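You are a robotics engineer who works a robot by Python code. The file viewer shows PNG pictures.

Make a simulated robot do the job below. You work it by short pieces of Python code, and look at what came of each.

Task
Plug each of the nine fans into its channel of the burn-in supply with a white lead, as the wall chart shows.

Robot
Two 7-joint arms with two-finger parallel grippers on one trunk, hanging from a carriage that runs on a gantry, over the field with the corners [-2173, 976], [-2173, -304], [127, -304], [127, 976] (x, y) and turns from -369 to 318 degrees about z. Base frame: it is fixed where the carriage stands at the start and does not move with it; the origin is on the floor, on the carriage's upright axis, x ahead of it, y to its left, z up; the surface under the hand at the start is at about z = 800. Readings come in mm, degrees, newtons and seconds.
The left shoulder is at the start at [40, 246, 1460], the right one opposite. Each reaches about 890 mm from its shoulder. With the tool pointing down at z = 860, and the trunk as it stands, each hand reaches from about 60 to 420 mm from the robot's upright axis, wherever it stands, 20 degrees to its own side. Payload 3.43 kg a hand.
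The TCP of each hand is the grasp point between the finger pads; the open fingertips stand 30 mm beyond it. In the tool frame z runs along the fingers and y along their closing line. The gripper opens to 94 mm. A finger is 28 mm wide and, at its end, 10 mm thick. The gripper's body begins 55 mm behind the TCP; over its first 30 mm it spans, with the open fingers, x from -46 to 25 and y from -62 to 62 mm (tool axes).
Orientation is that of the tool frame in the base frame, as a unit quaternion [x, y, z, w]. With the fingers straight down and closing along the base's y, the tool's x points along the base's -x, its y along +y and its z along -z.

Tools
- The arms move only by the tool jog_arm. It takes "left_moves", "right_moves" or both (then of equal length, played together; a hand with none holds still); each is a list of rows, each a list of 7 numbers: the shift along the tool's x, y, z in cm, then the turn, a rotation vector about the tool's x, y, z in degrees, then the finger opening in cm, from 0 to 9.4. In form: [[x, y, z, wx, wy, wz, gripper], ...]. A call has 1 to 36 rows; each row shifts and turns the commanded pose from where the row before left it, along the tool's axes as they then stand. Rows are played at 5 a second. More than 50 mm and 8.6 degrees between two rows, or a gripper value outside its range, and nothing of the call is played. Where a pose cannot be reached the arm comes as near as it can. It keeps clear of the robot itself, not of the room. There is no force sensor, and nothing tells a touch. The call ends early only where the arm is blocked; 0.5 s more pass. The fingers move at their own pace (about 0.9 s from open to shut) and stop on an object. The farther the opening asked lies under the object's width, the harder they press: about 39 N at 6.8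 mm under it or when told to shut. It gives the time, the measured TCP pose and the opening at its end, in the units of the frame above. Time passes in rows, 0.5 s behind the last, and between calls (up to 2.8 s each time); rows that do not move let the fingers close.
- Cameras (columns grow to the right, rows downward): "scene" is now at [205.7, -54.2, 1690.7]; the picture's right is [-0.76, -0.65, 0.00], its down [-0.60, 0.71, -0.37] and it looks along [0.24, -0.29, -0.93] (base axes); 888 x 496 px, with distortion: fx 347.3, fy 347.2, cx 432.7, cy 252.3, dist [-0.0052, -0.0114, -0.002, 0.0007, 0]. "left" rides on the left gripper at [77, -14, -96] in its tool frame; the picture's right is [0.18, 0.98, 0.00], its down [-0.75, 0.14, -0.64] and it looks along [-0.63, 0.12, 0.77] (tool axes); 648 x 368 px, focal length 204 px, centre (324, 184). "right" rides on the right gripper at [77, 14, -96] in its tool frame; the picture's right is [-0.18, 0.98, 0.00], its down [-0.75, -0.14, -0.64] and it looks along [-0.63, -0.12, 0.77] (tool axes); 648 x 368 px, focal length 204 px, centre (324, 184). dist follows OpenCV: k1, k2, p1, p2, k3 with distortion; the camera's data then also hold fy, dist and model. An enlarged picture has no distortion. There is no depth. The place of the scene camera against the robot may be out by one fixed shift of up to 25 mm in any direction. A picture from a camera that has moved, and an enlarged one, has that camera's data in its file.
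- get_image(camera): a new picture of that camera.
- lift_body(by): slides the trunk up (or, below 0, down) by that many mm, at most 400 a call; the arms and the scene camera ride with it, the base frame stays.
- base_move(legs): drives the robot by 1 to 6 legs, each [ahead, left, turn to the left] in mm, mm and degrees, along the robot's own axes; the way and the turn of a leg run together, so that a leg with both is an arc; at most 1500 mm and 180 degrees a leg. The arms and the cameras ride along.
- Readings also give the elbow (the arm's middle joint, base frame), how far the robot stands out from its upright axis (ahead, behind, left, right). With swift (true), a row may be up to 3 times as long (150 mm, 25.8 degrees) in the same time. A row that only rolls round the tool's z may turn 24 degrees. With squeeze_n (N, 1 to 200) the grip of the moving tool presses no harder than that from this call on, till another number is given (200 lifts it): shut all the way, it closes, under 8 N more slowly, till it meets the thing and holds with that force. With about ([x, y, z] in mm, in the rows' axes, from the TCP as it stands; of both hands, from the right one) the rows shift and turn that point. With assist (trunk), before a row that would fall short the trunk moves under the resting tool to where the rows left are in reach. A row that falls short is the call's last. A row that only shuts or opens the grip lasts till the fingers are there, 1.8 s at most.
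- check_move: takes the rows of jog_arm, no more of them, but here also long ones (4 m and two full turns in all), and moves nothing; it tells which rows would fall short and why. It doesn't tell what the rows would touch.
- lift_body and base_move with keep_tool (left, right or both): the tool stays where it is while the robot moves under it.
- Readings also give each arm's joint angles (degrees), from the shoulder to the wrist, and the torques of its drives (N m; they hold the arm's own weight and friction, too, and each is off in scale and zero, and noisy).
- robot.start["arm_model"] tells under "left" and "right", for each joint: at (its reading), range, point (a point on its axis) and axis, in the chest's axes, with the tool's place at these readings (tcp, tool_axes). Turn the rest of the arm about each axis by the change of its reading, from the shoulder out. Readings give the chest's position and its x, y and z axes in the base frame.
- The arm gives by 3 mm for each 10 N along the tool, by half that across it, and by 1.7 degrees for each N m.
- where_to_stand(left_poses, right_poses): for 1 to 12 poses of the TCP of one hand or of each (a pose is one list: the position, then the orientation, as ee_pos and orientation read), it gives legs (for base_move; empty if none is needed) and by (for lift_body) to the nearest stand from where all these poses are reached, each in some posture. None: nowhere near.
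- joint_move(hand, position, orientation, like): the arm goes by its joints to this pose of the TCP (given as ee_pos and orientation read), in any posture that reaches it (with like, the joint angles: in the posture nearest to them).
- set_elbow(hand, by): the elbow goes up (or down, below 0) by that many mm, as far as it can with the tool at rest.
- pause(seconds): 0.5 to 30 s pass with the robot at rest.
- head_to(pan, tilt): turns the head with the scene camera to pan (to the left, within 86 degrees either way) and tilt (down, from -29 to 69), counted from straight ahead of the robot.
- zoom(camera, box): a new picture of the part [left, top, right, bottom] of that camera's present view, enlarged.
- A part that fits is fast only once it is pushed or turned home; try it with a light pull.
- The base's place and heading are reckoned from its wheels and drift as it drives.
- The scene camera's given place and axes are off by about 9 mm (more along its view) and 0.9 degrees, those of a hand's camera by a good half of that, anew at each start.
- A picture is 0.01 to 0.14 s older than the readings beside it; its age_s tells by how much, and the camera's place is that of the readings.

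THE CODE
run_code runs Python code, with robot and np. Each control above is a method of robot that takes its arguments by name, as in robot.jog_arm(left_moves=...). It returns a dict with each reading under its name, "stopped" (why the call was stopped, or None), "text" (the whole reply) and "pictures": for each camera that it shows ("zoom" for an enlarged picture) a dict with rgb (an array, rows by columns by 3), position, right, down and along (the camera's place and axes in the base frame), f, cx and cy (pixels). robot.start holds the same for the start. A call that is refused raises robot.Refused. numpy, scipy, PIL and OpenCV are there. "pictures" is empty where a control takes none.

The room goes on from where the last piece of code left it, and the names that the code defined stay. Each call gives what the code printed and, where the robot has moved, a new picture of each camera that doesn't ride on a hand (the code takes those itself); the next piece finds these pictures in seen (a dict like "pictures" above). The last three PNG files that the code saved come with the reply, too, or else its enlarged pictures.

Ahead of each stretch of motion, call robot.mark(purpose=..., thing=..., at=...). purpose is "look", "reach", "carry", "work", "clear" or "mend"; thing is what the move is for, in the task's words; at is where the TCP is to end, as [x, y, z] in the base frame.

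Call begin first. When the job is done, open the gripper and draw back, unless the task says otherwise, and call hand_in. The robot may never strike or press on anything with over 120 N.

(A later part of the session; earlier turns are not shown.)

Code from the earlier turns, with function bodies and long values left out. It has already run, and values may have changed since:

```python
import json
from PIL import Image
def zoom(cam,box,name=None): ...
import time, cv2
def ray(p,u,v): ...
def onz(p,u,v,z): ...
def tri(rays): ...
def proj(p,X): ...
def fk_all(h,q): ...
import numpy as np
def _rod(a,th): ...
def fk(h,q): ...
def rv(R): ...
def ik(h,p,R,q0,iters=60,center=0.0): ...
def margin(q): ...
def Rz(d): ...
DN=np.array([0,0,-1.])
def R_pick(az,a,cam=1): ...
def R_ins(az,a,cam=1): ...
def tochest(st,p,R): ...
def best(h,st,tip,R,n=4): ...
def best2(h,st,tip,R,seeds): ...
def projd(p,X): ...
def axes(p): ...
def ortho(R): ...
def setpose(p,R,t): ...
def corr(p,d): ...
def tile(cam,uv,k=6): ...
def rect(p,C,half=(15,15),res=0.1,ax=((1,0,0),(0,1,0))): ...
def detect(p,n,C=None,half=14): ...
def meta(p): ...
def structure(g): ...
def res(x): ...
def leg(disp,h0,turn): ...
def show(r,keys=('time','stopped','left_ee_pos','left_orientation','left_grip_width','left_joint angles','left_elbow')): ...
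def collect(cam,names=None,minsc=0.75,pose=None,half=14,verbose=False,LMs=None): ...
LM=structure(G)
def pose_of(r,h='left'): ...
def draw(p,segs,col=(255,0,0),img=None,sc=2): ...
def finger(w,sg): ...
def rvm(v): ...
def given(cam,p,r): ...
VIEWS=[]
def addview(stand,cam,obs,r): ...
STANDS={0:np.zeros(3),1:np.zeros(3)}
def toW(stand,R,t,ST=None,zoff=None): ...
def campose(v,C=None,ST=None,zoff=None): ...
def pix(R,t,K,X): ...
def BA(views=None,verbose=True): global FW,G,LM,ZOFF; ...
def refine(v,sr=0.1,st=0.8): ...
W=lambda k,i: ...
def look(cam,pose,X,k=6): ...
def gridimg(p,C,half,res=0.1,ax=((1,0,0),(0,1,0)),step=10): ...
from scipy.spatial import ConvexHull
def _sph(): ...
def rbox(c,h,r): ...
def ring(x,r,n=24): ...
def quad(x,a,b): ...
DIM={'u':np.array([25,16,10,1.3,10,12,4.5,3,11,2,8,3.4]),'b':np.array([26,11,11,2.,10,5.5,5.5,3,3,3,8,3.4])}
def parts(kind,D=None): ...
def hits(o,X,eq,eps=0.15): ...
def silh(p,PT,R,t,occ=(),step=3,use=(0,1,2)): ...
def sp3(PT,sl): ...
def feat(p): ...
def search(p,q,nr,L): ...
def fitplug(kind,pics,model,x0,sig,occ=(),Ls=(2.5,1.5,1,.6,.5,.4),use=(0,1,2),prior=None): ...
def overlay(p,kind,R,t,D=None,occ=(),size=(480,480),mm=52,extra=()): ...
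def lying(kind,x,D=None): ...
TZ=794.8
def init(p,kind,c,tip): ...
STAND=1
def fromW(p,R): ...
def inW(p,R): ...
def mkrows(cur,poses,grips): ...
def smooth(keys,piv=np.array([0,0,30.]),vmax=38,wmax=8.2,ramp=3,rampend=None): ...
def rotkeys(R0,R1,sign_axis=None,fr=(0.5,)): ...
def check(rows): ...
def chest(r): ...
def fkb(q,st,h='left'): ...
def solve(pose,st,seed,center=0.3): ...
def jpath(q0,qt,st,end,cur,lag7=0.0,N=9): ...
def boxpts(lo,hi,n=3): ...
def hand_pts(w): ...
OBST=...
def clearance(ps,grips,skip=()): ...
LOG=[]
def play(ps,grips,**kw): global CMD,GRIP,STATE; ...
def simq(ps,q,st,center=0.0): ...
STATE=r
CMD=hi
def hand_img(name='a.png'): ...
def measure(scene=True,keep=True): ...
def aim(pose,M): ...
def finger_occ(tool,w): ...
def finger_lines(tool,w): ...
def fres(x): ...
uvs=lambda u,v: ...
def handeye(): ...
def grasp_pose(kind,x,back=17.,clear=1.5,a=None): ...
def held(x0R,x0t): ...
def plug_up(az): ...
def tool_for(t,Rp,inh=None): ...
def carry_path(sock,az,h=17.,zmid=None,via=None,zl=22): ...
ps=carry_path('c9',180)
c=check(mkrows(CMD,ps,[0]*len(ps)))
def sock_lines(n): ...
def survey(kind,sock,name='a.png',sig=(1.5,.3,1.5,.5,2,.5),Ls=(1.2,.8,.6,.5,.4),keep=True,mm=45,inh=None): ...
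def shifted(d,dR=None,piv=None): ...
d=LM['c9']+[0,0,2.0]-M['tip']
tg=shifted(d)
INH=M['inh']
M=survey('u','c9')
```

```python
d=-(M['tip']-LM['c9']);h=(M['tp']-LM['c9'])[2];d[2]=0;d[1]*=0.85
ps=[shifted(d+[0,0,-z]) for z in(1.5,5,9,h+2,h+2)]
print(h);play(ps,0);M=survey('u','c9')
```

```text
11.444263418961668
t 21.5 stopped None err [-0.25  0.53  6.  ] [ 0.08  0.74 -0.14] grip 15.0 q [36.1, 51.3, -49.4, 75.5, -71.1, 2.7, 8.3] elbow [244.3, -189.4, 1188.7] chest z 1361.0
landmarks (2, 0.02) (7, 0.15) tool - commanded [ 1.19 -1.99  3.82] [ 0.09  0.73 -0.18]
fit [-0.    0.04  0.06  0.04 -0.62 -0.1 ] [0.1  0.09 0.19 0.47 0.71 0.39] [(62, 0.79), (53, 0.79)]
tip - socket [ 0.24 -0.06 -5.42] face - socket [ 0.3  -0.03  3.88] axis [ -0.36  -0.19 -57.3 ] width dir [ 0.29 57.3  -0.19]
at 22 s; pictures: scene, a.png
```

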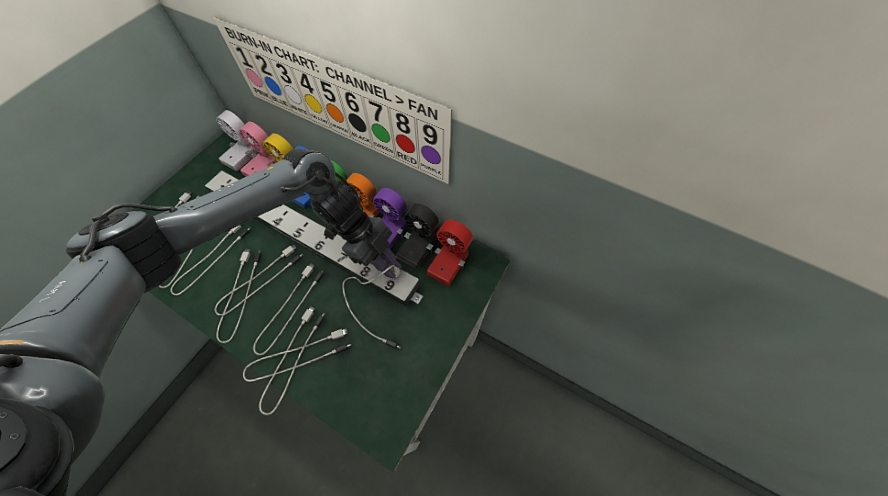

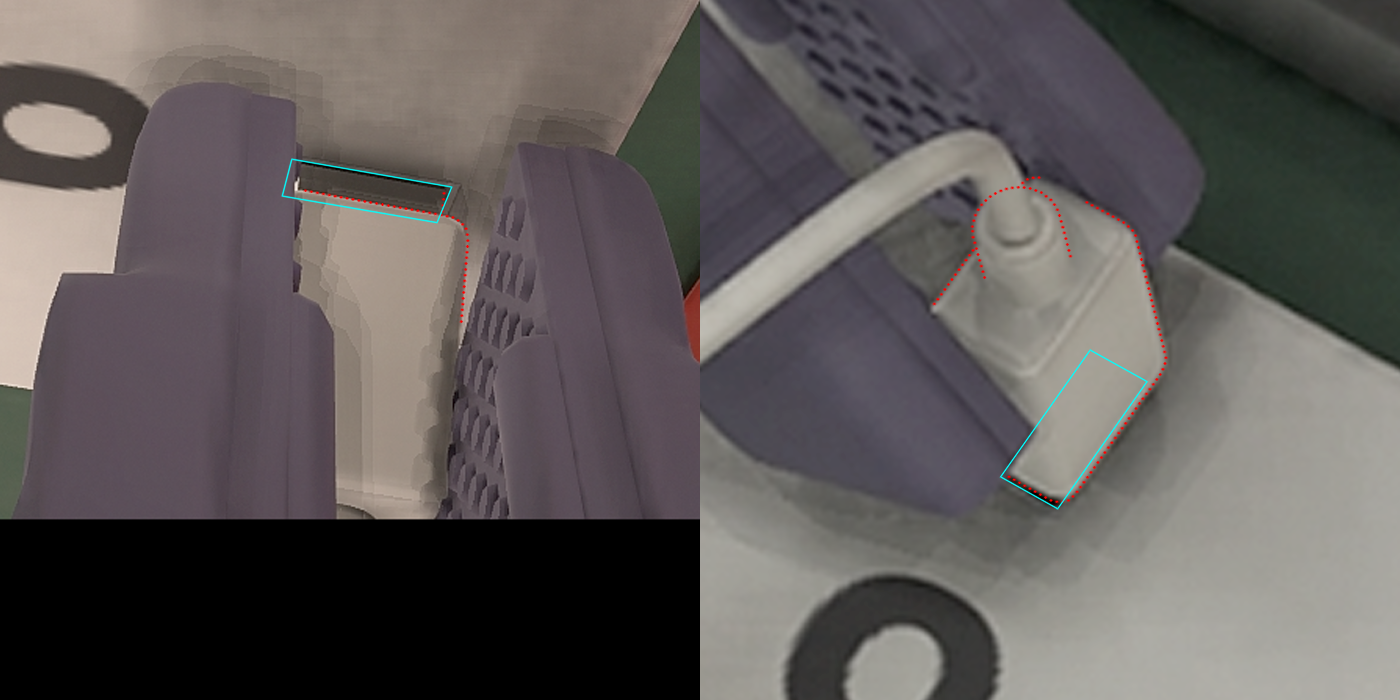

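```python
import re
def torq(txt): return np.array(json.loads(re.search(r'left_joint torques: (\[.*?\])',txt).group(1)))
def force(t1,t0):
    q=np.array(STATE['left_joint angles']);P,R,pts,axs=fk('left',q);X=P+R@INH[0];J=np.cross(axs,X-pts)/1000
    return Rz(chest(STATE)[3])@np.linalg.lstsq(J,t1-t0,rcond=None)[0]
T_free=torq(LOG[-2][1]);print(T_free,torq(LOG[-1][1]),'force',force(torq(LOG[-1][1]),T_free))
play([shifted([-0.25,0,-2]),shifted([-0.5,0,-4]),shifted([-0.5,0,-4])],0);print('force',force(torq(LOG[-1][1]),T_free));M=survey('u','c9',keep=False)
```

```text
[18.75  9.27  9.82  6.3   0.55  0.56  0.16] [15.03  9.78  7.45  3.51  1.01 -0.57  0.12] force [  1.41  -2.21 -11.02]
t 22.2 stopped None err [-0.45 -0.87  5.5 ] [ 0.11  0.74 -0.03] grip 15.0 q [36.2, 50.8, -49.6, 74.7, -70.9, 2.7, 7.8] elbow [239.1, -191.1, 1187.1] chest z 1360.9
force [  1.88  -3.12 -14.96]
landmarks (2, 0.01) (7, 0.14) tool - commanded [ 1.5  -2.1   3.63] [ 0.13  0.76 -0.15]
fit [-0.28  0.04  0.26 -0.01 -0.59 -0.1 ] [0.23 0.1  0.21 0.49 0.72 0.4 ] [(24, 0.54), (53, 0.81)]
tip - socket [ 0.21 -0.16 -9.33] face - socket [ 0.28 -0.14 -0.03] axis [ -0.42  -0.14 -57.3 ] width dir [ 0.21 57.3  -0.14]
at 22 s; pictures: scene, a.png
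```

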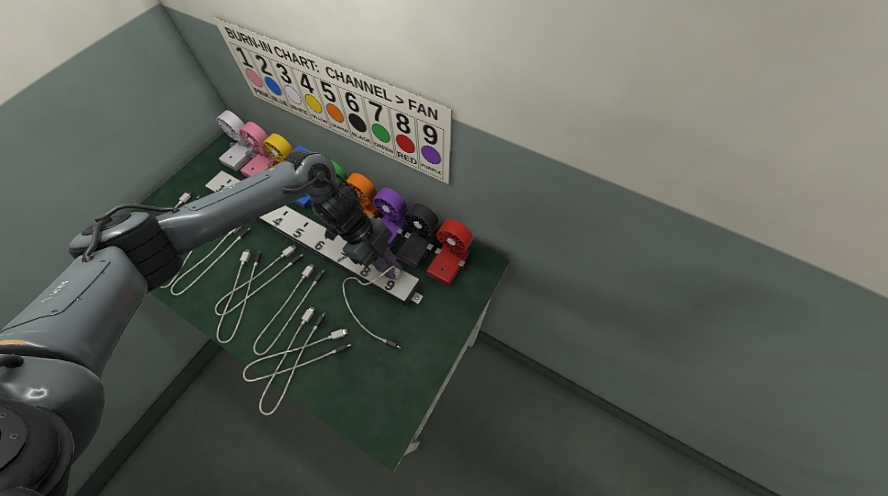

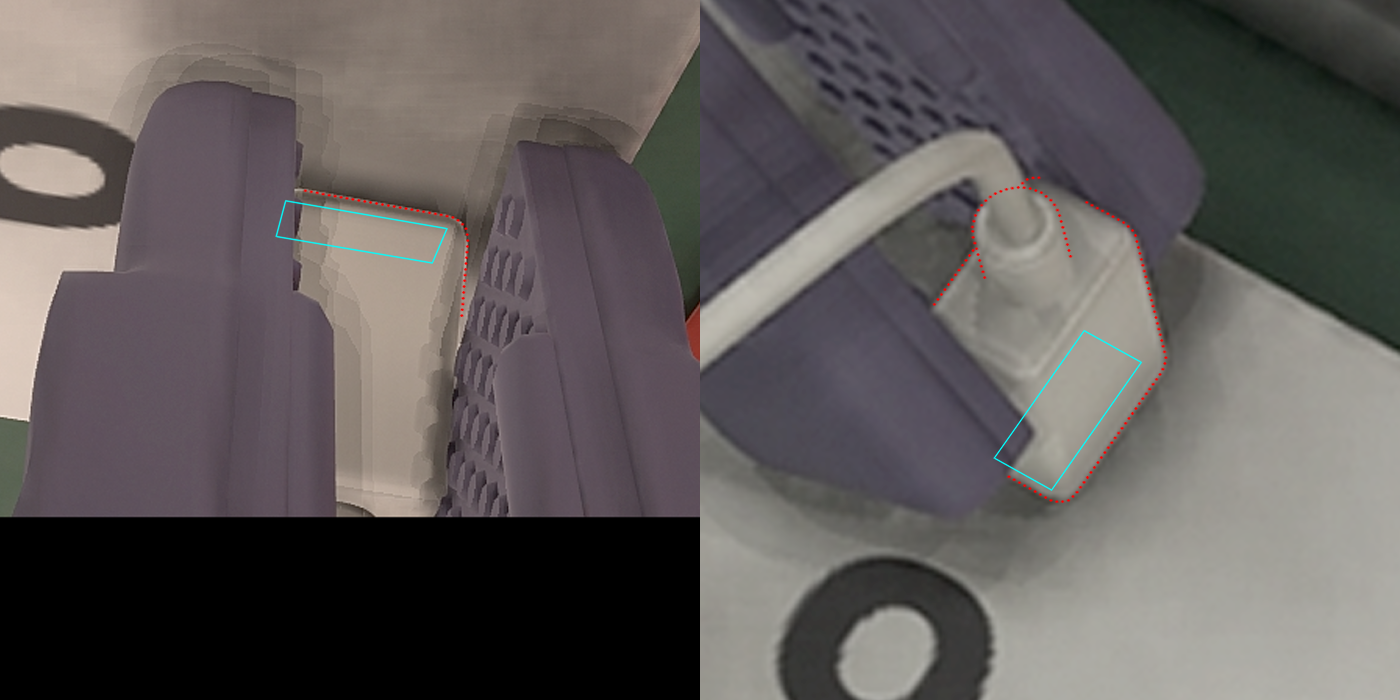

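```python
play([shifted([-0.1,0,-2]),shifted([-0.1,0,-2]),shifted([0.3,0,3]),shifted([0.4,0,6.7]),shifted([0.4,0,6.7])],0);print('force',force(torq(LOG[-1][1]),T_free));M=survey('u','c9',keep=False)
```

```text
t 23.3 stopped None err [-1.35 -0.67 -0.9 ] [ 0.03 -0.09  0.11] grip 15.0 q [36.0, 51.2, -49.5, 75.7, -70.7, 1.6, 8.7] elbow [244.9, -185.0, 1185.2] chest z 1360.5
force [0.42 1.15 2.09]
landmarks (2, 0.01) (7, 0.15) tool - commanded [ 0.6  -1.83 -2.61] [-0.03 -0.12  0.06]
fit [-0.06 -0.01  0.08 -0.   -0.55 -0.04] [0.14 0.09 0.2  0.49 0.71 0.41] [(33, 0.67), (53, 0.81)]
tip - socket [ 0.22 -0.13 -9.44] face - socket [ 0.15 -0.09 -0.15] axis [  0.41  -0.25 -57.3 ] width dir [ 0.01 57.3  -0.25]
at 23 s; pictures: scene, a.png
```

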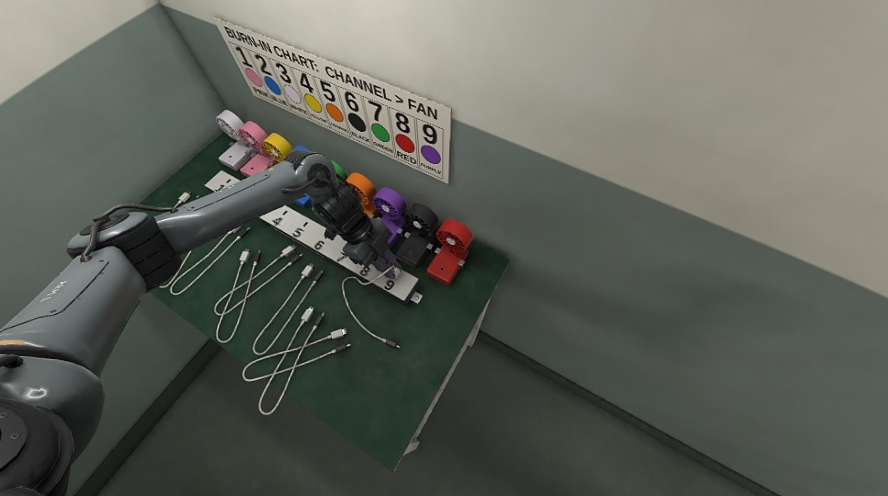

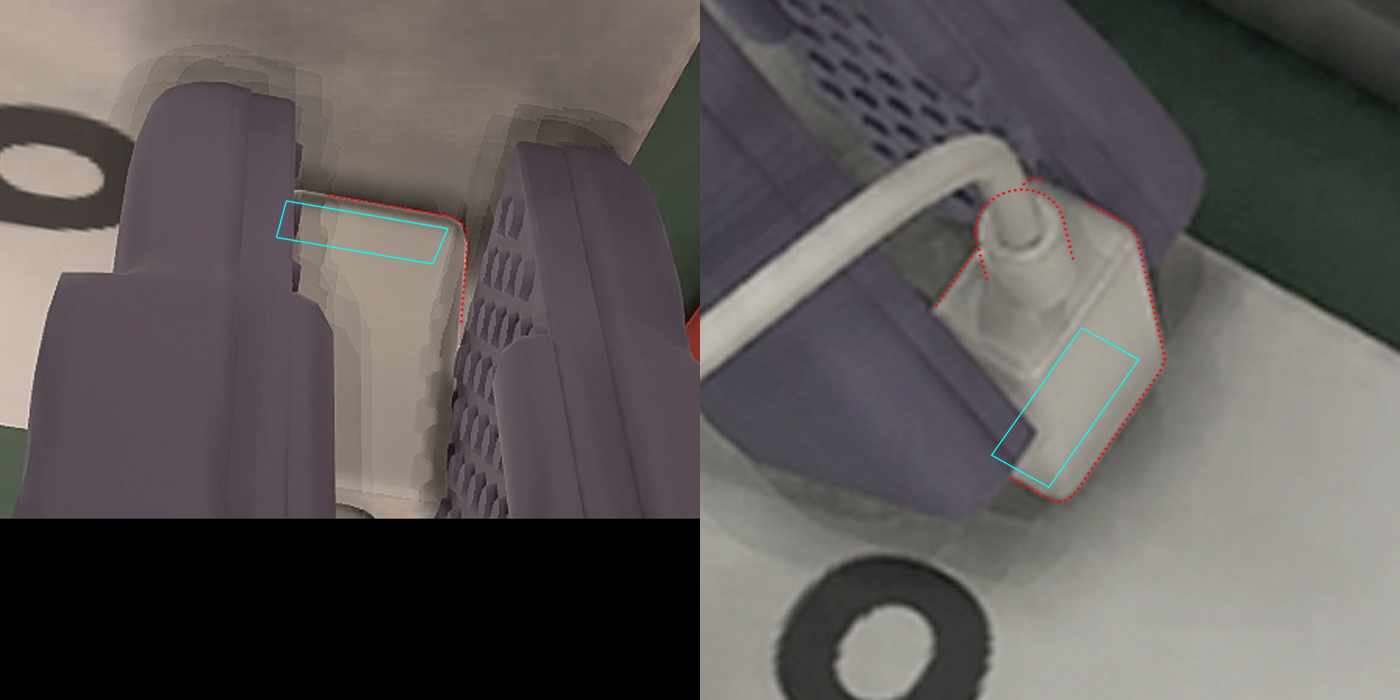

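```python
def region_pic(pose,xr,yr,z=801):
    full=setpose(robot.get_image(camera='scene')['pictures']['scene'],*pose)
    uv=np.array([projd(full,[x,y,z]) for x in xr for y in yr]);lo=np.clip(uv.min(0),0,[886,494]);hi=np.clip(uv.max(0),2,[888,496])
    return setpose(zoom('scene',[lo[0],lo[1],hi[0],hi[1]]),*pose)
def topview(pose,xr,yr,res=0.5,z=801,name='b.png',cell=110):
    xs=np.arange(xr[1],xr[0],-res);ys=np.arange(yr[0],yr[1],res);out=np.zeros((len(ys),len(xs),3),np.uint8);n=int(cell/res)
    for i in range(0,len(ys),n):
        for j in range(0,len(xs),n):
            X,Y=np.meshgrid(xs[j:j+n],ys[i:i+n])
            try: p=region_pic(pose,(X.min()-5,X.max()+5),(Y.min()-5,Y.max()+5),z)
            except Exception as ex: continue
            uv=proj(p,np.dstack([X,Y,np.full(X.shape,float(z))])).astype(np.float32);out[i:i+n,j:j+n]=cv2.remap(p['rgb'],uv[...,0],uv[...,1],cv2.INTER_AREA)
    im=(255*(out/255.)**0.8).astype(np.uint8)
    for x in range(-200,801,50):
        if xr[0]<x<xr[1]: u=int((xr[1]-x)/res);cv2.line(im,(u,0),(u,8),(255,255,0));cv2.putText(im,str(x),(u-12,20),0,0.4,(255,255,0))
    for y in range(-650,0,50):
        if yr[0]<y<yr[1]: v=int((y-yr[0])/res);cv2.line(im,(0,v),(8,v),(255,255,0));cv2.putText(im,str(y),(10,v+4),0,0.4,(255,255,0))
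    if name: Image.fromarray(im).save(name)
    return out,xs,ys
def findplug(kind,pose,xy,rad=45,az=None,name='c.png',occ=()):
    im,xs,ys=topview(pose,(xy[0]-rad-35,xy[0]+rad+35),(xy[1]-rad-35,xy[1]+rad+35),0.5,802,None,cell=200);f=im.astype(np.float32);sm=f.sum(2)+20
    green=np.clip((f[...,1]-(f[...,0]+f[...,2])/2)/sm/0.06,0,1);white=np.clip((f.mean(2)-95)/40,0,1);dark=(1-green)*(1-white)
    yy,xx=np.mgrid[-70:71,-70:71]*0.5;xx=-xx;best=(-1e9,)
    for a in (np.arange(0,360,6) if az is None else az+np.arange(-42,43,6)):
        c,s_=np.cos(np.radians(a)),np.sin(np.radians(a));l=xx*c+yy*s_-12.7;w=-xx*s_+yy*c;hw=DIM[kind][1]/2
        body=(l<-1)&(l>-24.5)&(abs(w)<hw-1);rel=(l<-27)&(l>-33)&(abs(w)<2.5);tip=(l>1.5)&(l<8)&(abs(w)<DIM[kind][5]/2-.7);sur=(l<8)&(l>-33)&(abs(w)>hw+3)&(abs(w)<hw+6)|((l>12)&(l<15)&(abs(w)<hw))
        F=lambda img,m:cv2.filter2D(img,-1,(m/m.sum()).astype(np.float32))
        sc=2*F(white if kind=='u' else dark,body)+F(white,rel)+0.7*F(1-green,tip)+1.5*F(green,sur)
        sc[np.hypot(xs[None]-xy[0],ys[:,None]-xy[1])>rad]=-9;i,j=np.unravel_index(sc.argmax(),sc.shape)
        if sc[i,j]>best[0]: best=(sc[i,j],xs[j]+12.7*c,ys[i]+12.7*s_,a)
    x0=np.array([best[1],best[2],TZ+DIM[kind][2]/2,(best[3]+180)%360-180]);p=look('scene',pose,x0[:3])
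    x,sd,info=fitplug(kind,[p],lambda x:lying(kind,x),x0,[5,5,.05,8],Ls=(3,2,1.2,.8,.7),occ=occ);print('found',kind,x,round(best[0],2),info)
    if name: Image.fromarray(overlay(p,kind,*lying(kind,x),size=(400,400),mm=60)).save(name)
    return x
topview(M['scene'],(-180,420),(-640,-100),0.6)
xb=findplug('b',M['scene'],(-30,-300))
```

```text
found b [ -48.47 -325.95  800.8  -172.41] 4.92 [(94, 0.96)]
at 23 s; pictures: b.png, c.png
```

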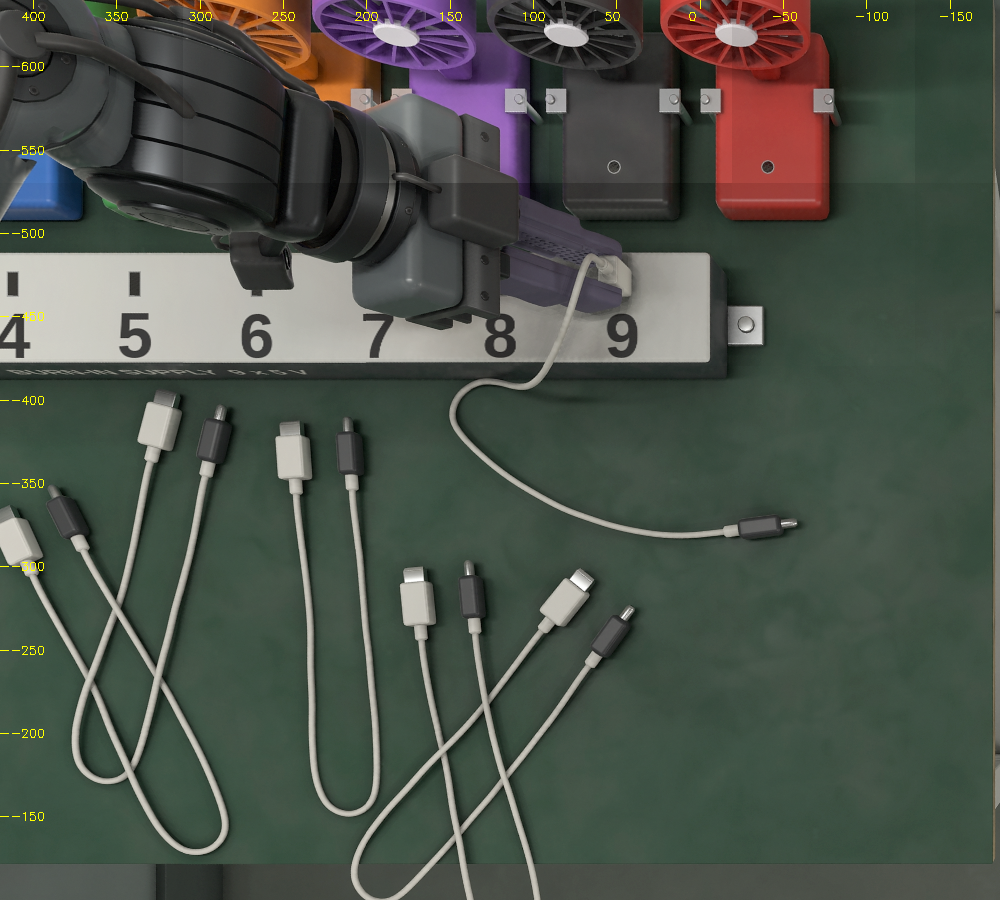

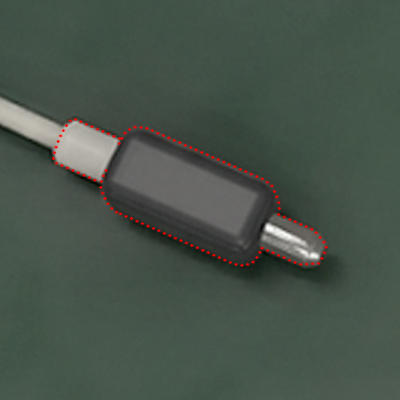

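```python
def plugged(n):
    C=LM[n];OBST['plug_'+n]=(list(C-[9,9,0]),list(C+[9,9,45]))
def qnow(): return np.array(STATE['left_joint angles'])
def transit(end,zmid=915,sign=1,back=42,via=None,fr=(0.015,0.5,0.97)):
    piv=np.array([0,0,30.]);A=CMD[0]+CMD[1]@piv;B=end[0]+end[1]@piv
    r1,r2,r3=rotkeys(CMD[1],end[1],np.array([0,0,sign*1.]),fr)
    X1=A-CMD[1][:,2]*back+[0,0,6];X2=(X1+B)/2;X2[2]=zmid
    if via is not None: X2=np.array(via,float)
    X3=B+(X2-B)*0.12;X3[2]=B[2]+22
    keys=[CMD]+[(X-R@piv,R) for X,R in((X1,r1),(X2,r2),(X3,r3))]+[end]
    return smooth(keys,piv=piv,vmax=38,wmax=8.4,ramp=2,rampend=3)
def vet(ps,gr,skip=0):
    gr=np.broadcast_to(gr,(len(ps),));c=check(mkrows(CMD,ps,gr));print(len(ps),'rows;',c,clearance(ps[skip:],np.maximum(gr[skip:],13)));return c.startswith('every')
plugged('c9')
pg,Rg=grasp_pose('b',xb);end=fromW(pg+[0,0,18],Rg)
ps=transit(end,sign=1);ok=vet(ps,26,3)
print(simq(ps,qnow(),chest(STATE))[::3].round())
```

```text
24 rows; every row is in reach {'finger': (19.5, 'table', 20), 'body': (33.9, 'table', 20), 'cam': (85.8, 'head6', 1)}
[[  36.   53.  -49.   78.  -72.    3.    9.    0.]
 [  33.   61.  -46.   90.  -66.    3.   -4.    0.]
 [  25.   69.  -46.  102.  -53.    3.  -22.    0.]
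 [  18.   75.  -48.  110.  -38.    5.  -44.    0.]
 [  13.   78.  -50.  112.  -26.    9.  -69.    0.]
 [  11.   77.  -54.  110.  -21.   15.  -95.    0.]
 [  12.   73.  -57.  105.  -20.   23. -122.    0.]
 [  16.   68.  -63.   98.  -24.   29. -150.    0.]]
at 23 s; pictures: scene
```

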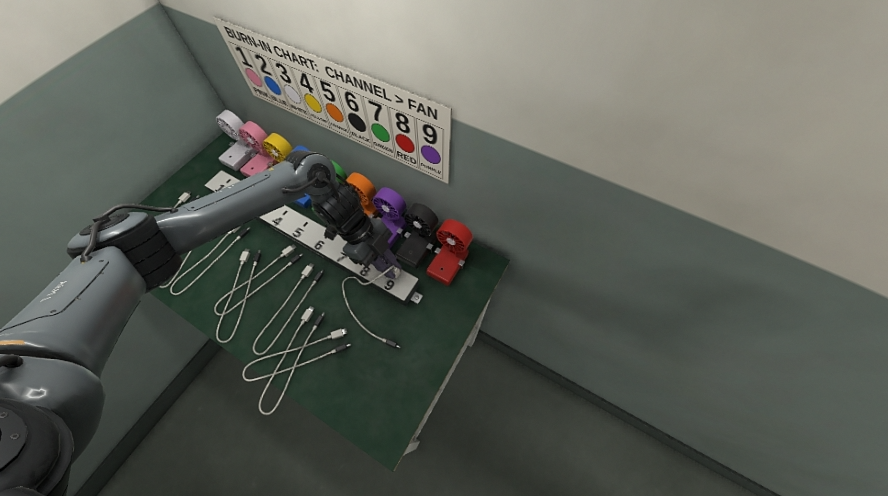

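```python
def release(w,back=45,up=6):
    end=(CMD[0]-CMD[1][:,2]*back+[0,0,up],CMD[1]);robot.mark(purpose='clear',thing='the seated plug',at=end[0].tolist())
    play([CMD]+[(CMD[0]+(end[0]-CMD[0])*f,CMD[1]) for f in(0.18,0.6,1)],w)
def transit(end,zmid=915,sign=1,via=None,fr=(0.5,0.97)):
    piv=np.array([0,0,30.]);A=CMD[0]+CMD[1]@piv;B=end[0]+end[1]@piv
    r2,r3=rotkeys(CMD[1],end[1],np.array([0,0,sign*1.]),fr)
    X2=(A+B)/2;X2[2]=zmid
    if via is not None: X2=np.array(via,float)
    X3=B+(X2-B)*0.12;X3[2]=B[2]+22
    keys=[CMD]+[(X-R@piv,R) for X,R in((X2,r2),(X3,r3))]+[end]
    return smooth(keys,piv=piv,vmax=38,wmax=8.4,ramp=2,rampend=3)
def scenepose():
    full=robot.get_image(camera='scene')['pictures']['scene'];R,t=given('scene',full,STATE)
    v=dict(stand=STAND,cam='scene',R=R,t=t,head=STATE['robot x, y, heading'][2],names=[])
    obs=collect('scene',pose=campose(v),half=10)
    if obs: v=addview(STAND,'scene',obs,STATE);VIEWS.pop()
    return refine(v)
def relook(kind,x,name='a.png',sig=(5,5,3,8)):
    M=measure(keep=False);occ=finger_occ(M['tool'],GRIP+.8)
    p1=look('left',M['left'],x[:3]-Rz(x[3])[:,0]*12,4);p2=look('scene',M['scene'],x[:3])
    xh,sd,info=fitplug(kind,[p1],lambda x:lying(kind,x),x,sig,occ=occ,Ls=(4,2.5,1.5,1,.6,.5,.4));print('hand camera',xh,sd,info,'shift',xh-x)
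    Image.fromarray(np.hstack([overlay(p,kind,*lying(kind,xx),occ=occ,size=(600,600),mm=75,extra=finger_lines(M['tool'],GRIP+.8)) for p,xx in((p1,xh),(p2,x))])).save(name)
    M['x']=xh;return M
release(27)
sp_=scenepose();xb=findplug('b',sp_,xb[:2],rad=25,name=None)
pg,Rg=grasp_pose('b',xb);end=fromW(pg+[0,0,18],Rg);ps=transit(end,sign=1)
if vet(ps,24):
    robot.mark(purpose='reach',thing='barrel plug of the lead in channel 9',at=fromW(pg,Rg)[0].tolist())
    play(ps,24);M=relook('b',xb);hand_img('b.png')
```

```text
t 25.0 stopped None err [-2.05 -0.57  0.23] [ 0.03 -0.09  0.11] grip 26.6 q [41.2, 57.3, -53.5, 81.0, -72.0, 6.5, 12.9] elbow [266.6, -183.1, 1218.9] chest z 1360.7
found b [ -48.41 -325.94  800.8  -172.48] 4.92 [(94, 0.93)]
23 rows; every row is in reach {'finger': (19.5, 'table', 22), 'body': (33.9, 'table', 22), 'cam': (97.6, 'head6', 2)}
t 30.1 stopped None err [-0.66  1.63 -0.73] [ 0.19  0.03 -0.08] grip 23.8 q [21.5, 65.2, -71.9, 93.2, -22.5, 31.5, -158.8] elbow [291.6, -102.8, 1205.7] chest z 1360.7
landmarks (1, 0.01) (17, 0.15) tool - commanded [ 0.36  0.37 -0.55] [ 0.15 -0.07 -0.06]
hand camera [ -48.01 -324.42  802.12 -172.62] [0.38 0.09 0.68 0.19] [(134, 0.82)] shift [ 0.4   1.51  1.32 -0.14]
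at 30 s; pictures: scene, a.png, b.png
```

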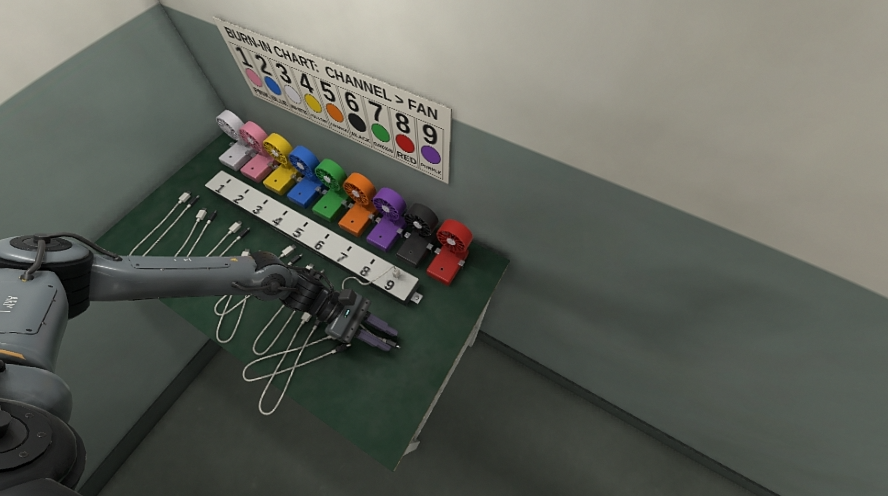

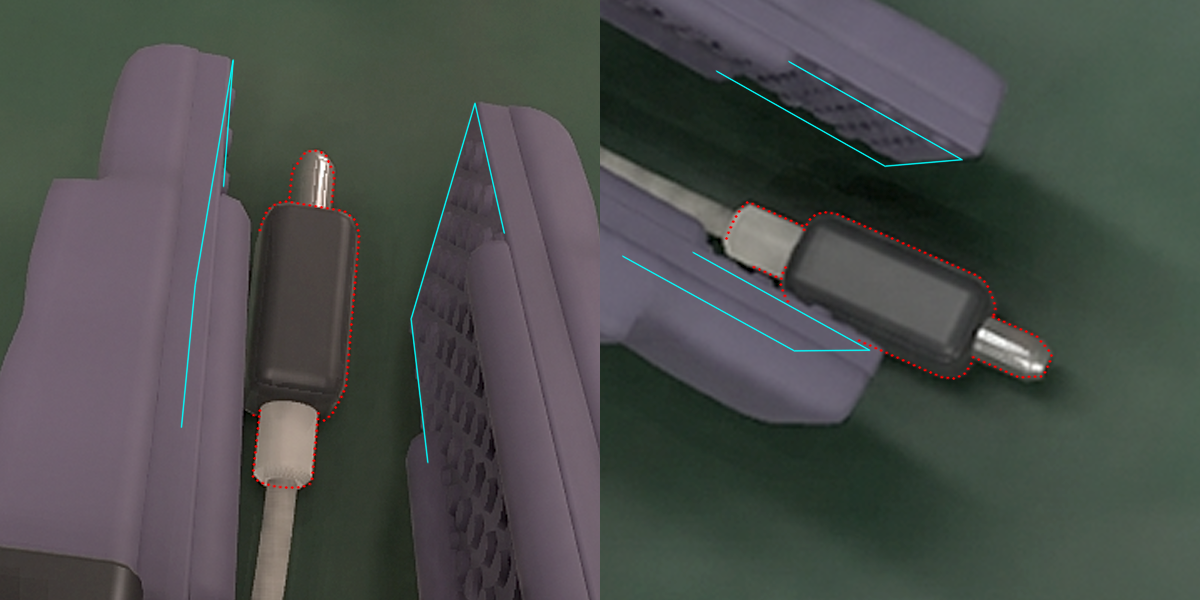

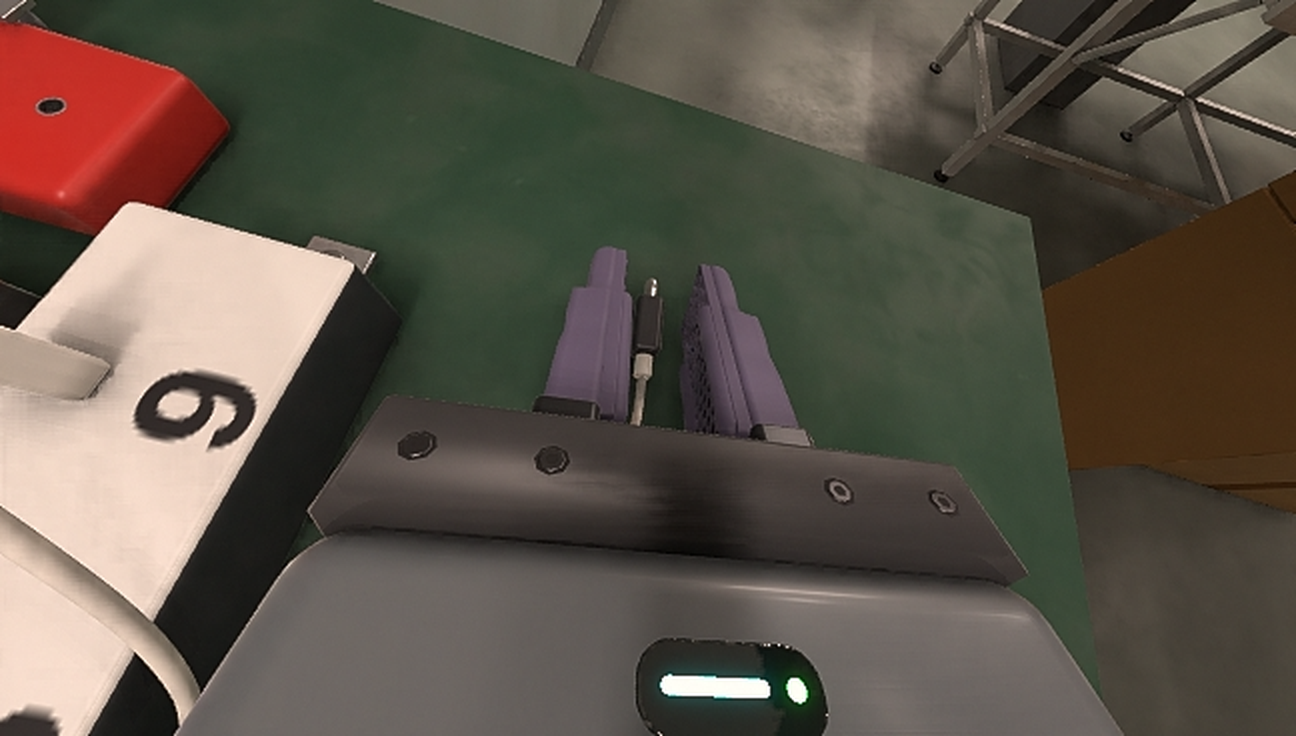

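```python
def grab(kind,M,back=17.,clear=1.5,a=None,name='a.png'):
    global INH
    xh=M['x'];gp=grasp_pose(kind,xh,back,clear,a);tg=aim(gp,M);ps=smooth([CMD,tg],vmax=10,ramp=1,rampend=2)
    play(ps+[tg,tg],[GRIP]*(len(ps)+1)+[0])
    INH=(gp[1].T@(xh[:3]-gp[0]),gp[1].T@Rz(xh[3]))
    M2=measure(scene=False,keep=False);p,R=M2['tool'];t0=p+R@INH[0];md=held(R@INH[1],t0);occ=finger_occ(M2['tool'],STATE['left_grip_width']+.8)
    p1=look('left',M2['left'],t0);e,sd,info=fitplug(kind,[p1],md,np.zeros(6),[2,.5,.7,.5,1,1],occ=occ,Ls=(2,1.2,.8,.5,.4));Rp,tp,_=md(e)
    INH=(R.T@(tp-p),R.T@Rp);print('in hand',e,info,INH[0])
    Image.fromarray(overlay(p1,kind,Rp,tp,occ=occ,size=(600,600),mm=60)).save(name)
grab('b',M)
for az in(-100,-115,-130):
    ps=carry_path('f7',az,via=[125,-410,895]);print(az);vet(ps,0,2)
```

```text
t 31.7 stopped None err [-2.31  0.57 -1.3 ] [ 0.34 -0.04 -0.  ] grip 10.7 q [21.2, 63.2, -72.6, 90.0, -22.2, 32.3, -160.2] elbow [283.3, -111.1, 1195.4] chest z 1360.7
landmarks (0, 0) None tool - commanded [-2.06  0.74 -1.07] [ 0.31 -0.09 -0.02]
in hand [ 0.35 -0.06  0.11 -0.01 -0.29 -0.18] [(83, 0.64)] [-0.83  0.06 42.73]
-100
30 rows; every row is in reach {'finger': (20.7, 'base7', 27), 'body': (7.8, 'table', 3), 'cam': (63.9, 'supply', 27)}
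-115
29 rows; every row is in reach {'finger': (20.7, 'base7', 26), 'body': (17.0, 'table', 2), 'cam': (58.8, 'supply', 26)}
-130
28 rows; every row is in reach {'finger': (20.7, 'base7', 25), 'body': (14.8, 'head6', 25), 'cam': (57.1, 'supply', 25)}
at 32 s; pictures: scene, a.png
```

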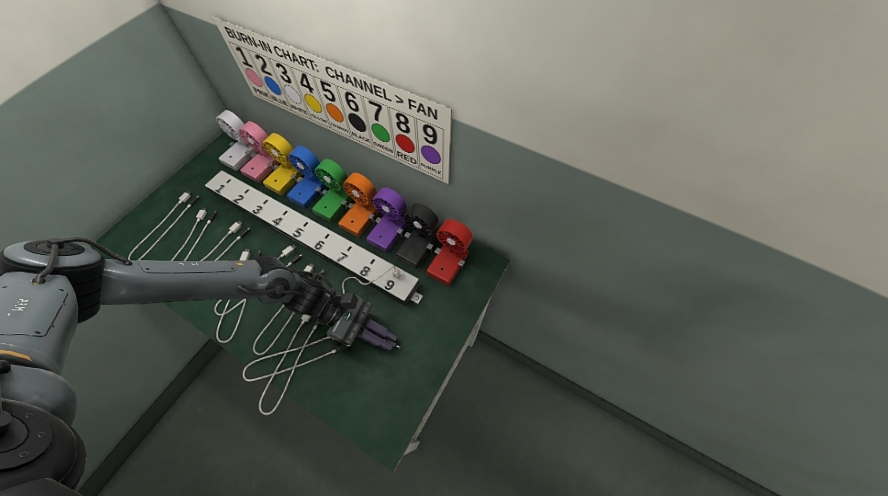

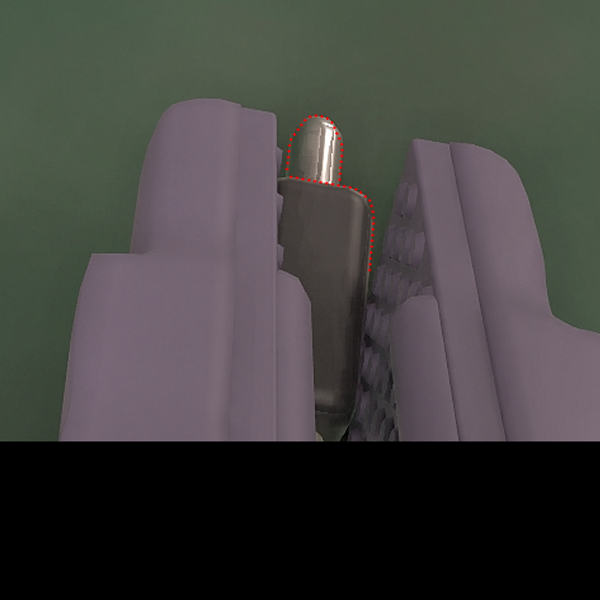

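```python
def carry_path(sock,az,h=17.,zmid=None,via=None,zl=32,fr=(0.05,0.55,0.985),sign=-1,settle=1,z3=20):
    end=fromW(*tool_for(LM[sock]+[0,0,h],plug_up(az)));piv=INH[0]
    A=CMD[0]+CMD[1]@piv;B=end[0]+end[1]@piv
    r1,r2,r3=rotkeys(CMD[1],end[1],np.array([0,0,sign*1.]),fr)
    zm=zmid or max(B[2]+36,888);X2=A+(B-A)*0.5;X2[2]=zm
    if via is not None: X2=np.array(via,float)
    X1=A+(X2-A)*[0.06,0.06,0]+[0,0,zl];X3=B+(X2-B)*0.1;X3[2]=B[2]+z3
    keys=[CMD]+[(X-R@piv,R) for X,R in((X1,r1),(X2,r2),(X3,r3))]+[end]
    return smooth(keys,piv=piv,vmax=30,wmax=8.4,ramp=2,rampend=3)+[end]*settle
ps=carry_path('f7',-115,via=[148,-405,893],fr=(0.04,0.62,0.985))
if vet(ps,0,2):
    robot.mark(purpose='carry',thing='barrel plug of the channel 9 lead to the purple fan',at=ps[-1][0].tolist())
    play(ps,0);M=survey('b','f7');hand_img('b.png');topview(M['scene'],(-120,380),(-620,-220),0.55,name='c.png',z=830)
```

```text
30 rows; every row is in reach {'finger': (20.7, 'base7', 26), 'body': (24.5, 'head6', 27), 'cam': (58.8, 'supply', 26)}
t 38.8 stopped None err [-1.33  0.51 -0.32] [ 0.1  -0.06  0.17] grip 10.7 q [14.6, 54.4, -27.0, 85.6, -47.6, -19.6, 56.8] elbow [257.6, -112.2, 1165.9] chest z 1359.8
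landmarks (6, 0.07) (7, 0.07) tool - commanded [ 0.49 -1.06 -1.5 ] [-0.04 -0.02  0.18]
fit [-0.05 -0.05 -0.21 -0.03 -0.51 -0.2 ] [0.66 0.16 0.96 0.5  1.02 0.42] [(83, 0.47)]
tip - socket [ 0.6  -1.27  6.26] face - socket [ 0.53 -1.33 15.56] axis [  0.42   0.35 -57.3 ] width dir [-52.02  24.02  -0.23]
at 39 s; pictures: scene, a.png, b.png, c.png
```

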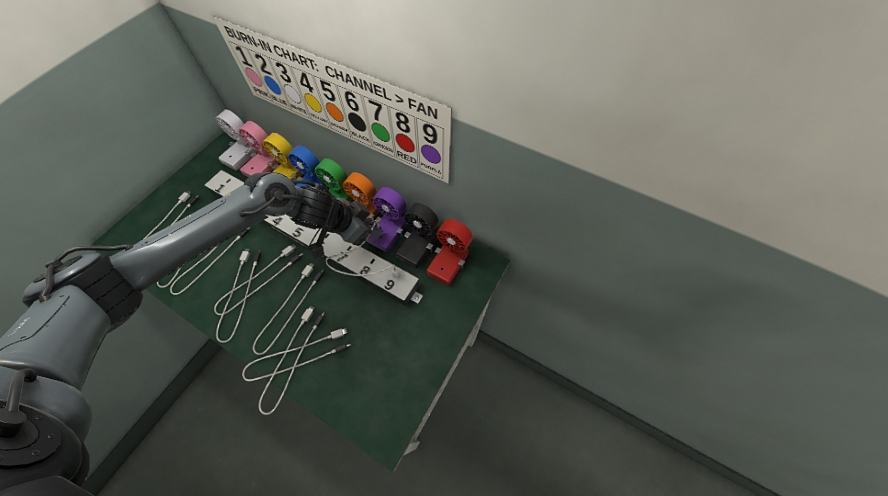

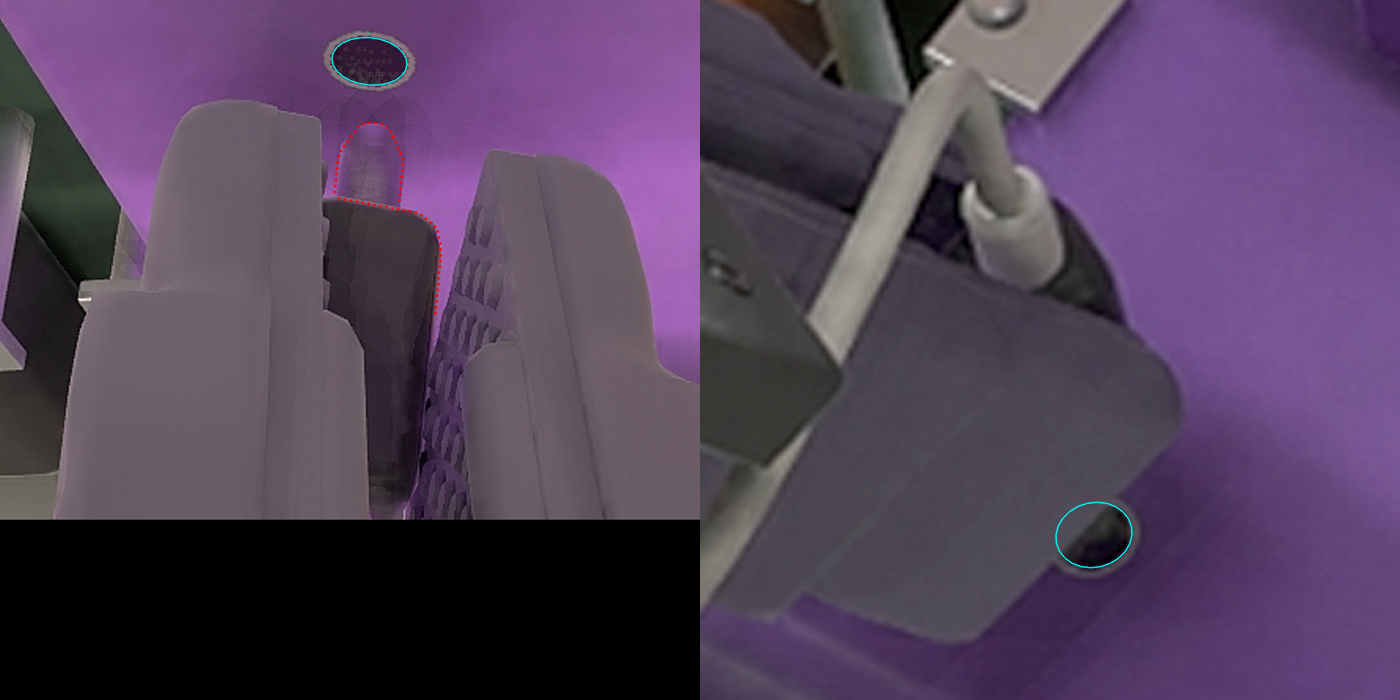

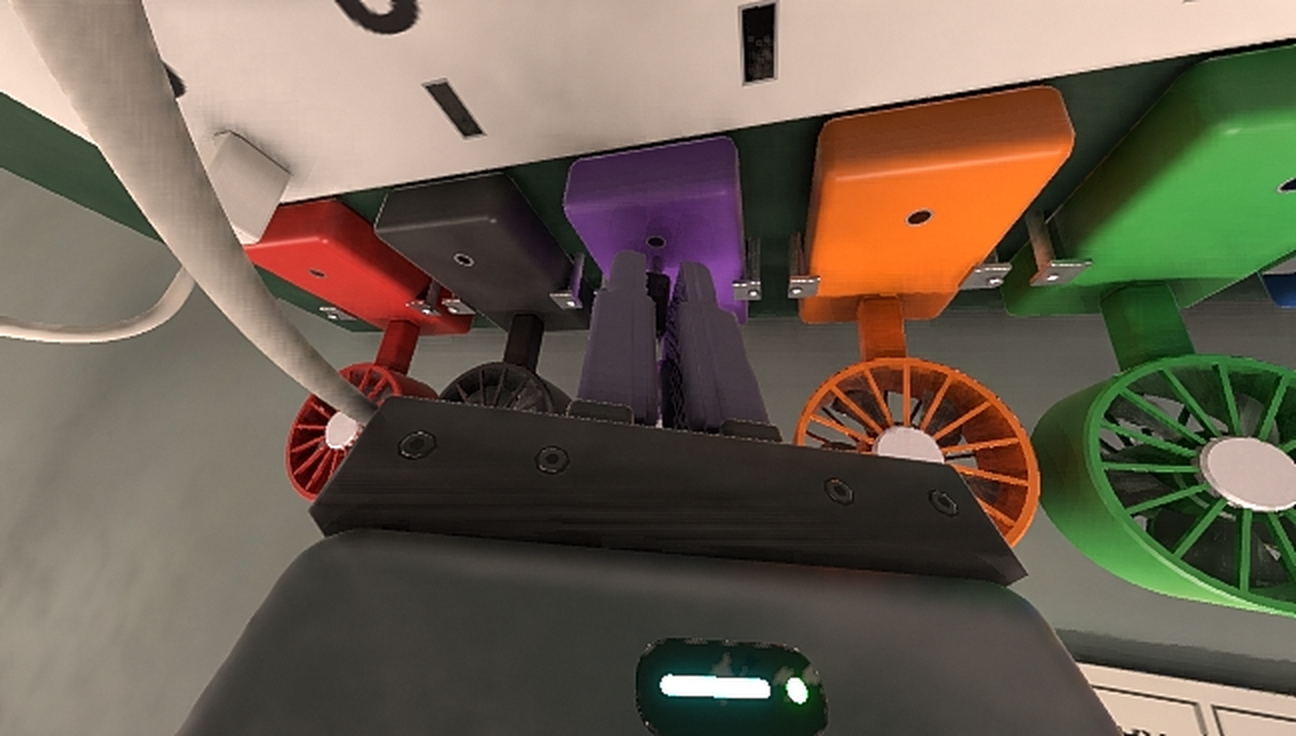

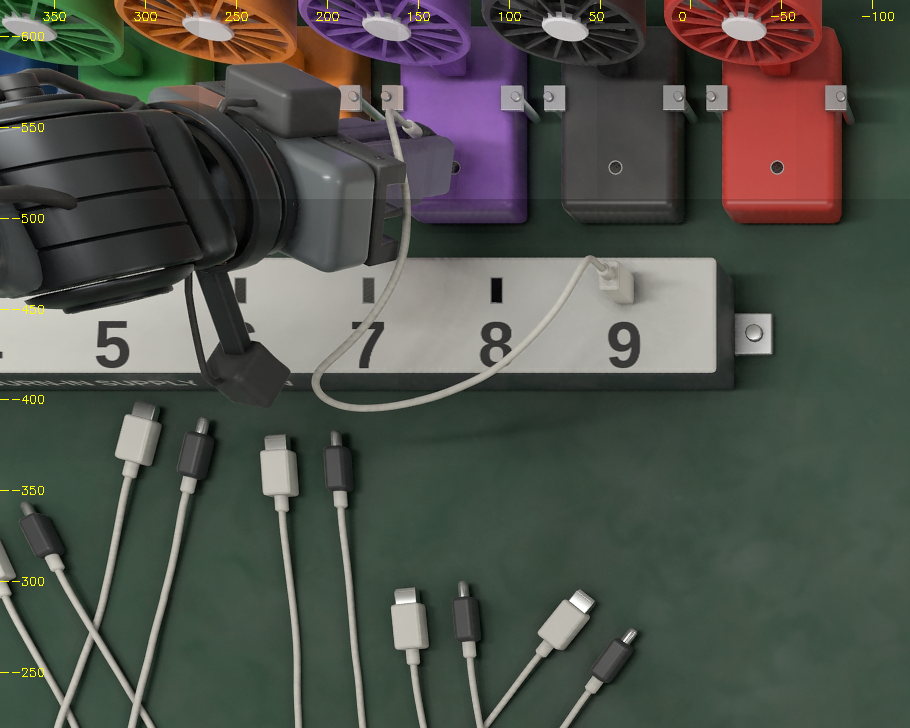

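```python
def finger_occ(tool,w):
    p,R=tool;out=[];B=lambda xs,ys,zs:ConvexHull(np.array([[x,y,z] for x in xs for y in ys for z in zs])@R.T+p).equations
    for sg in(1,-1):
        out.append(B((-14.2,14.2),(sg*(w/2-0.3),sg*(w/2+10)),(-55,30.6)))
        out.append(B((-14.2,14.2),(sg*(w/2-3),sg*(w/2+16)),(-55,14)))
    out.append(B((-22,25),(-50,50),(-135,-55)));out.append(B((-46,0),(-22,22),(-110,-55)))
    return out
M=survey('b','f7',keep=False,sig=(1.5,.3,1.5,.5,.7,.5))
```

```text
landmarks (6, 0.08) (7, 0.07) tool - commanded [ 0.49 -1.06 -1.5 ] [-0.03 -0.02  0.18]
fit [-0.26 -0.    0.12 -0.02 -0.11 -0.3 ] [0.24 0.08 0.35 0.49 0.53 0.39] [(82, 0.48), (25, 0.68)]
tip - socket [ 0.68 -1.01  6.47] face - socket [ 0.62 -1.   15.77] axis [  0.34  -0.06 -57.3 ] width dir [-52.01  24.04  -0.33]
at 39 s; pictures: a.png
```

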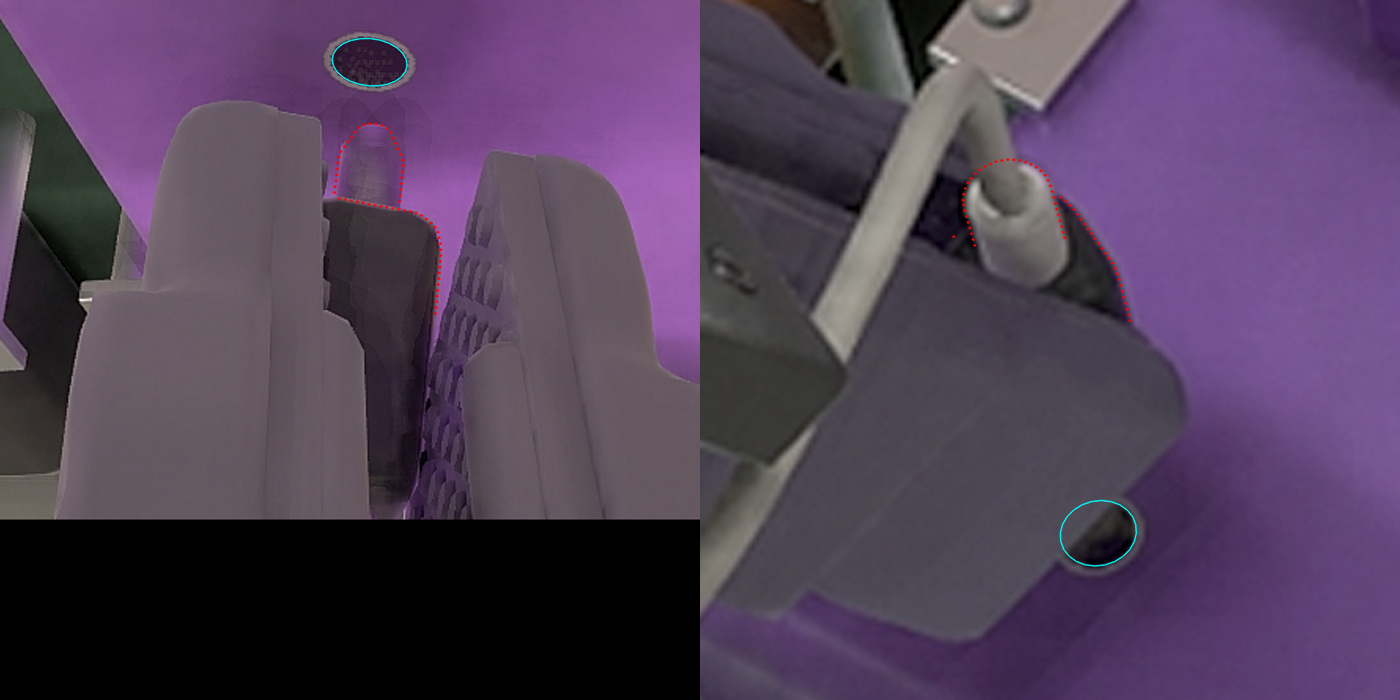

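```python
def press_rows(M,sock,over):
    d=-(M['tip']-LM[sock]);h=(M['tp']-LM[sock])[2];d[2]=0;fw=M['tool'][1][:,2]*[1,1,0];fw/=np.linalg.norm(fw);top=h-DIM['u'][4]
    zs=[top*0.5,top-0.8,top+2.5,top+6.5,h+over*0.5,h+over,h+over]
    return [shifted(d*(0.8 if i==0 else 1)+[0,0,-z]+fw*0.08*max(0,z-h+2)) for i,z in enumerate(zs)],d,h
INH=M['inh'];T_free=torq(LOG[-1][1]);dp0=M['dp'].copy()
ps,d,h=press_rows(M,'f7',6.)
robot.mark(purpose='work',thing='press the barrel plug into the purple fan',at=shifted(d+[0,0,-h])[0].tolist())
play(ps,0);print('force',force(torq(LOG[-1][1]),T_free));M=survey('b','f7',keep=False,sig=(1,.3,1,.5,1,.5));print('give',M['dp']-dp0)
```

```text
t 40.3 stopped None err [1.22 1.38 7.06] [-0.26  0.24  0.04] grip 10.7 q [13.9, 53.3, -27.6, 83.7, -45.3, -18.7, 54.6] elbow [252.8, -113.2, 1158.0] chest z 1360.0
force [  1.6   -5.65 -17.18]
landmarks (3, 0.01) (6, 0.11) tool - commanded [1.34 0.4  4.75] [-0.3   0.3   0.01]
fit [ 0.06  0.07  0.18  0.   -0.15 -0.06] [0.25 0.12 0.45 0.49 0.81 0.45] [(44, 0.77), (25, 0.88)]
tip - socket [ 0.29  0.91 -8.96] face - socket [0.27 0.94 0.34] axis [  0.14  -0.21 -57.3 ] width dir [-51.94  24.19  -0.21]
give [0.85 1.46 6.25]
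at 40 s; pictures: scene, a.png
```

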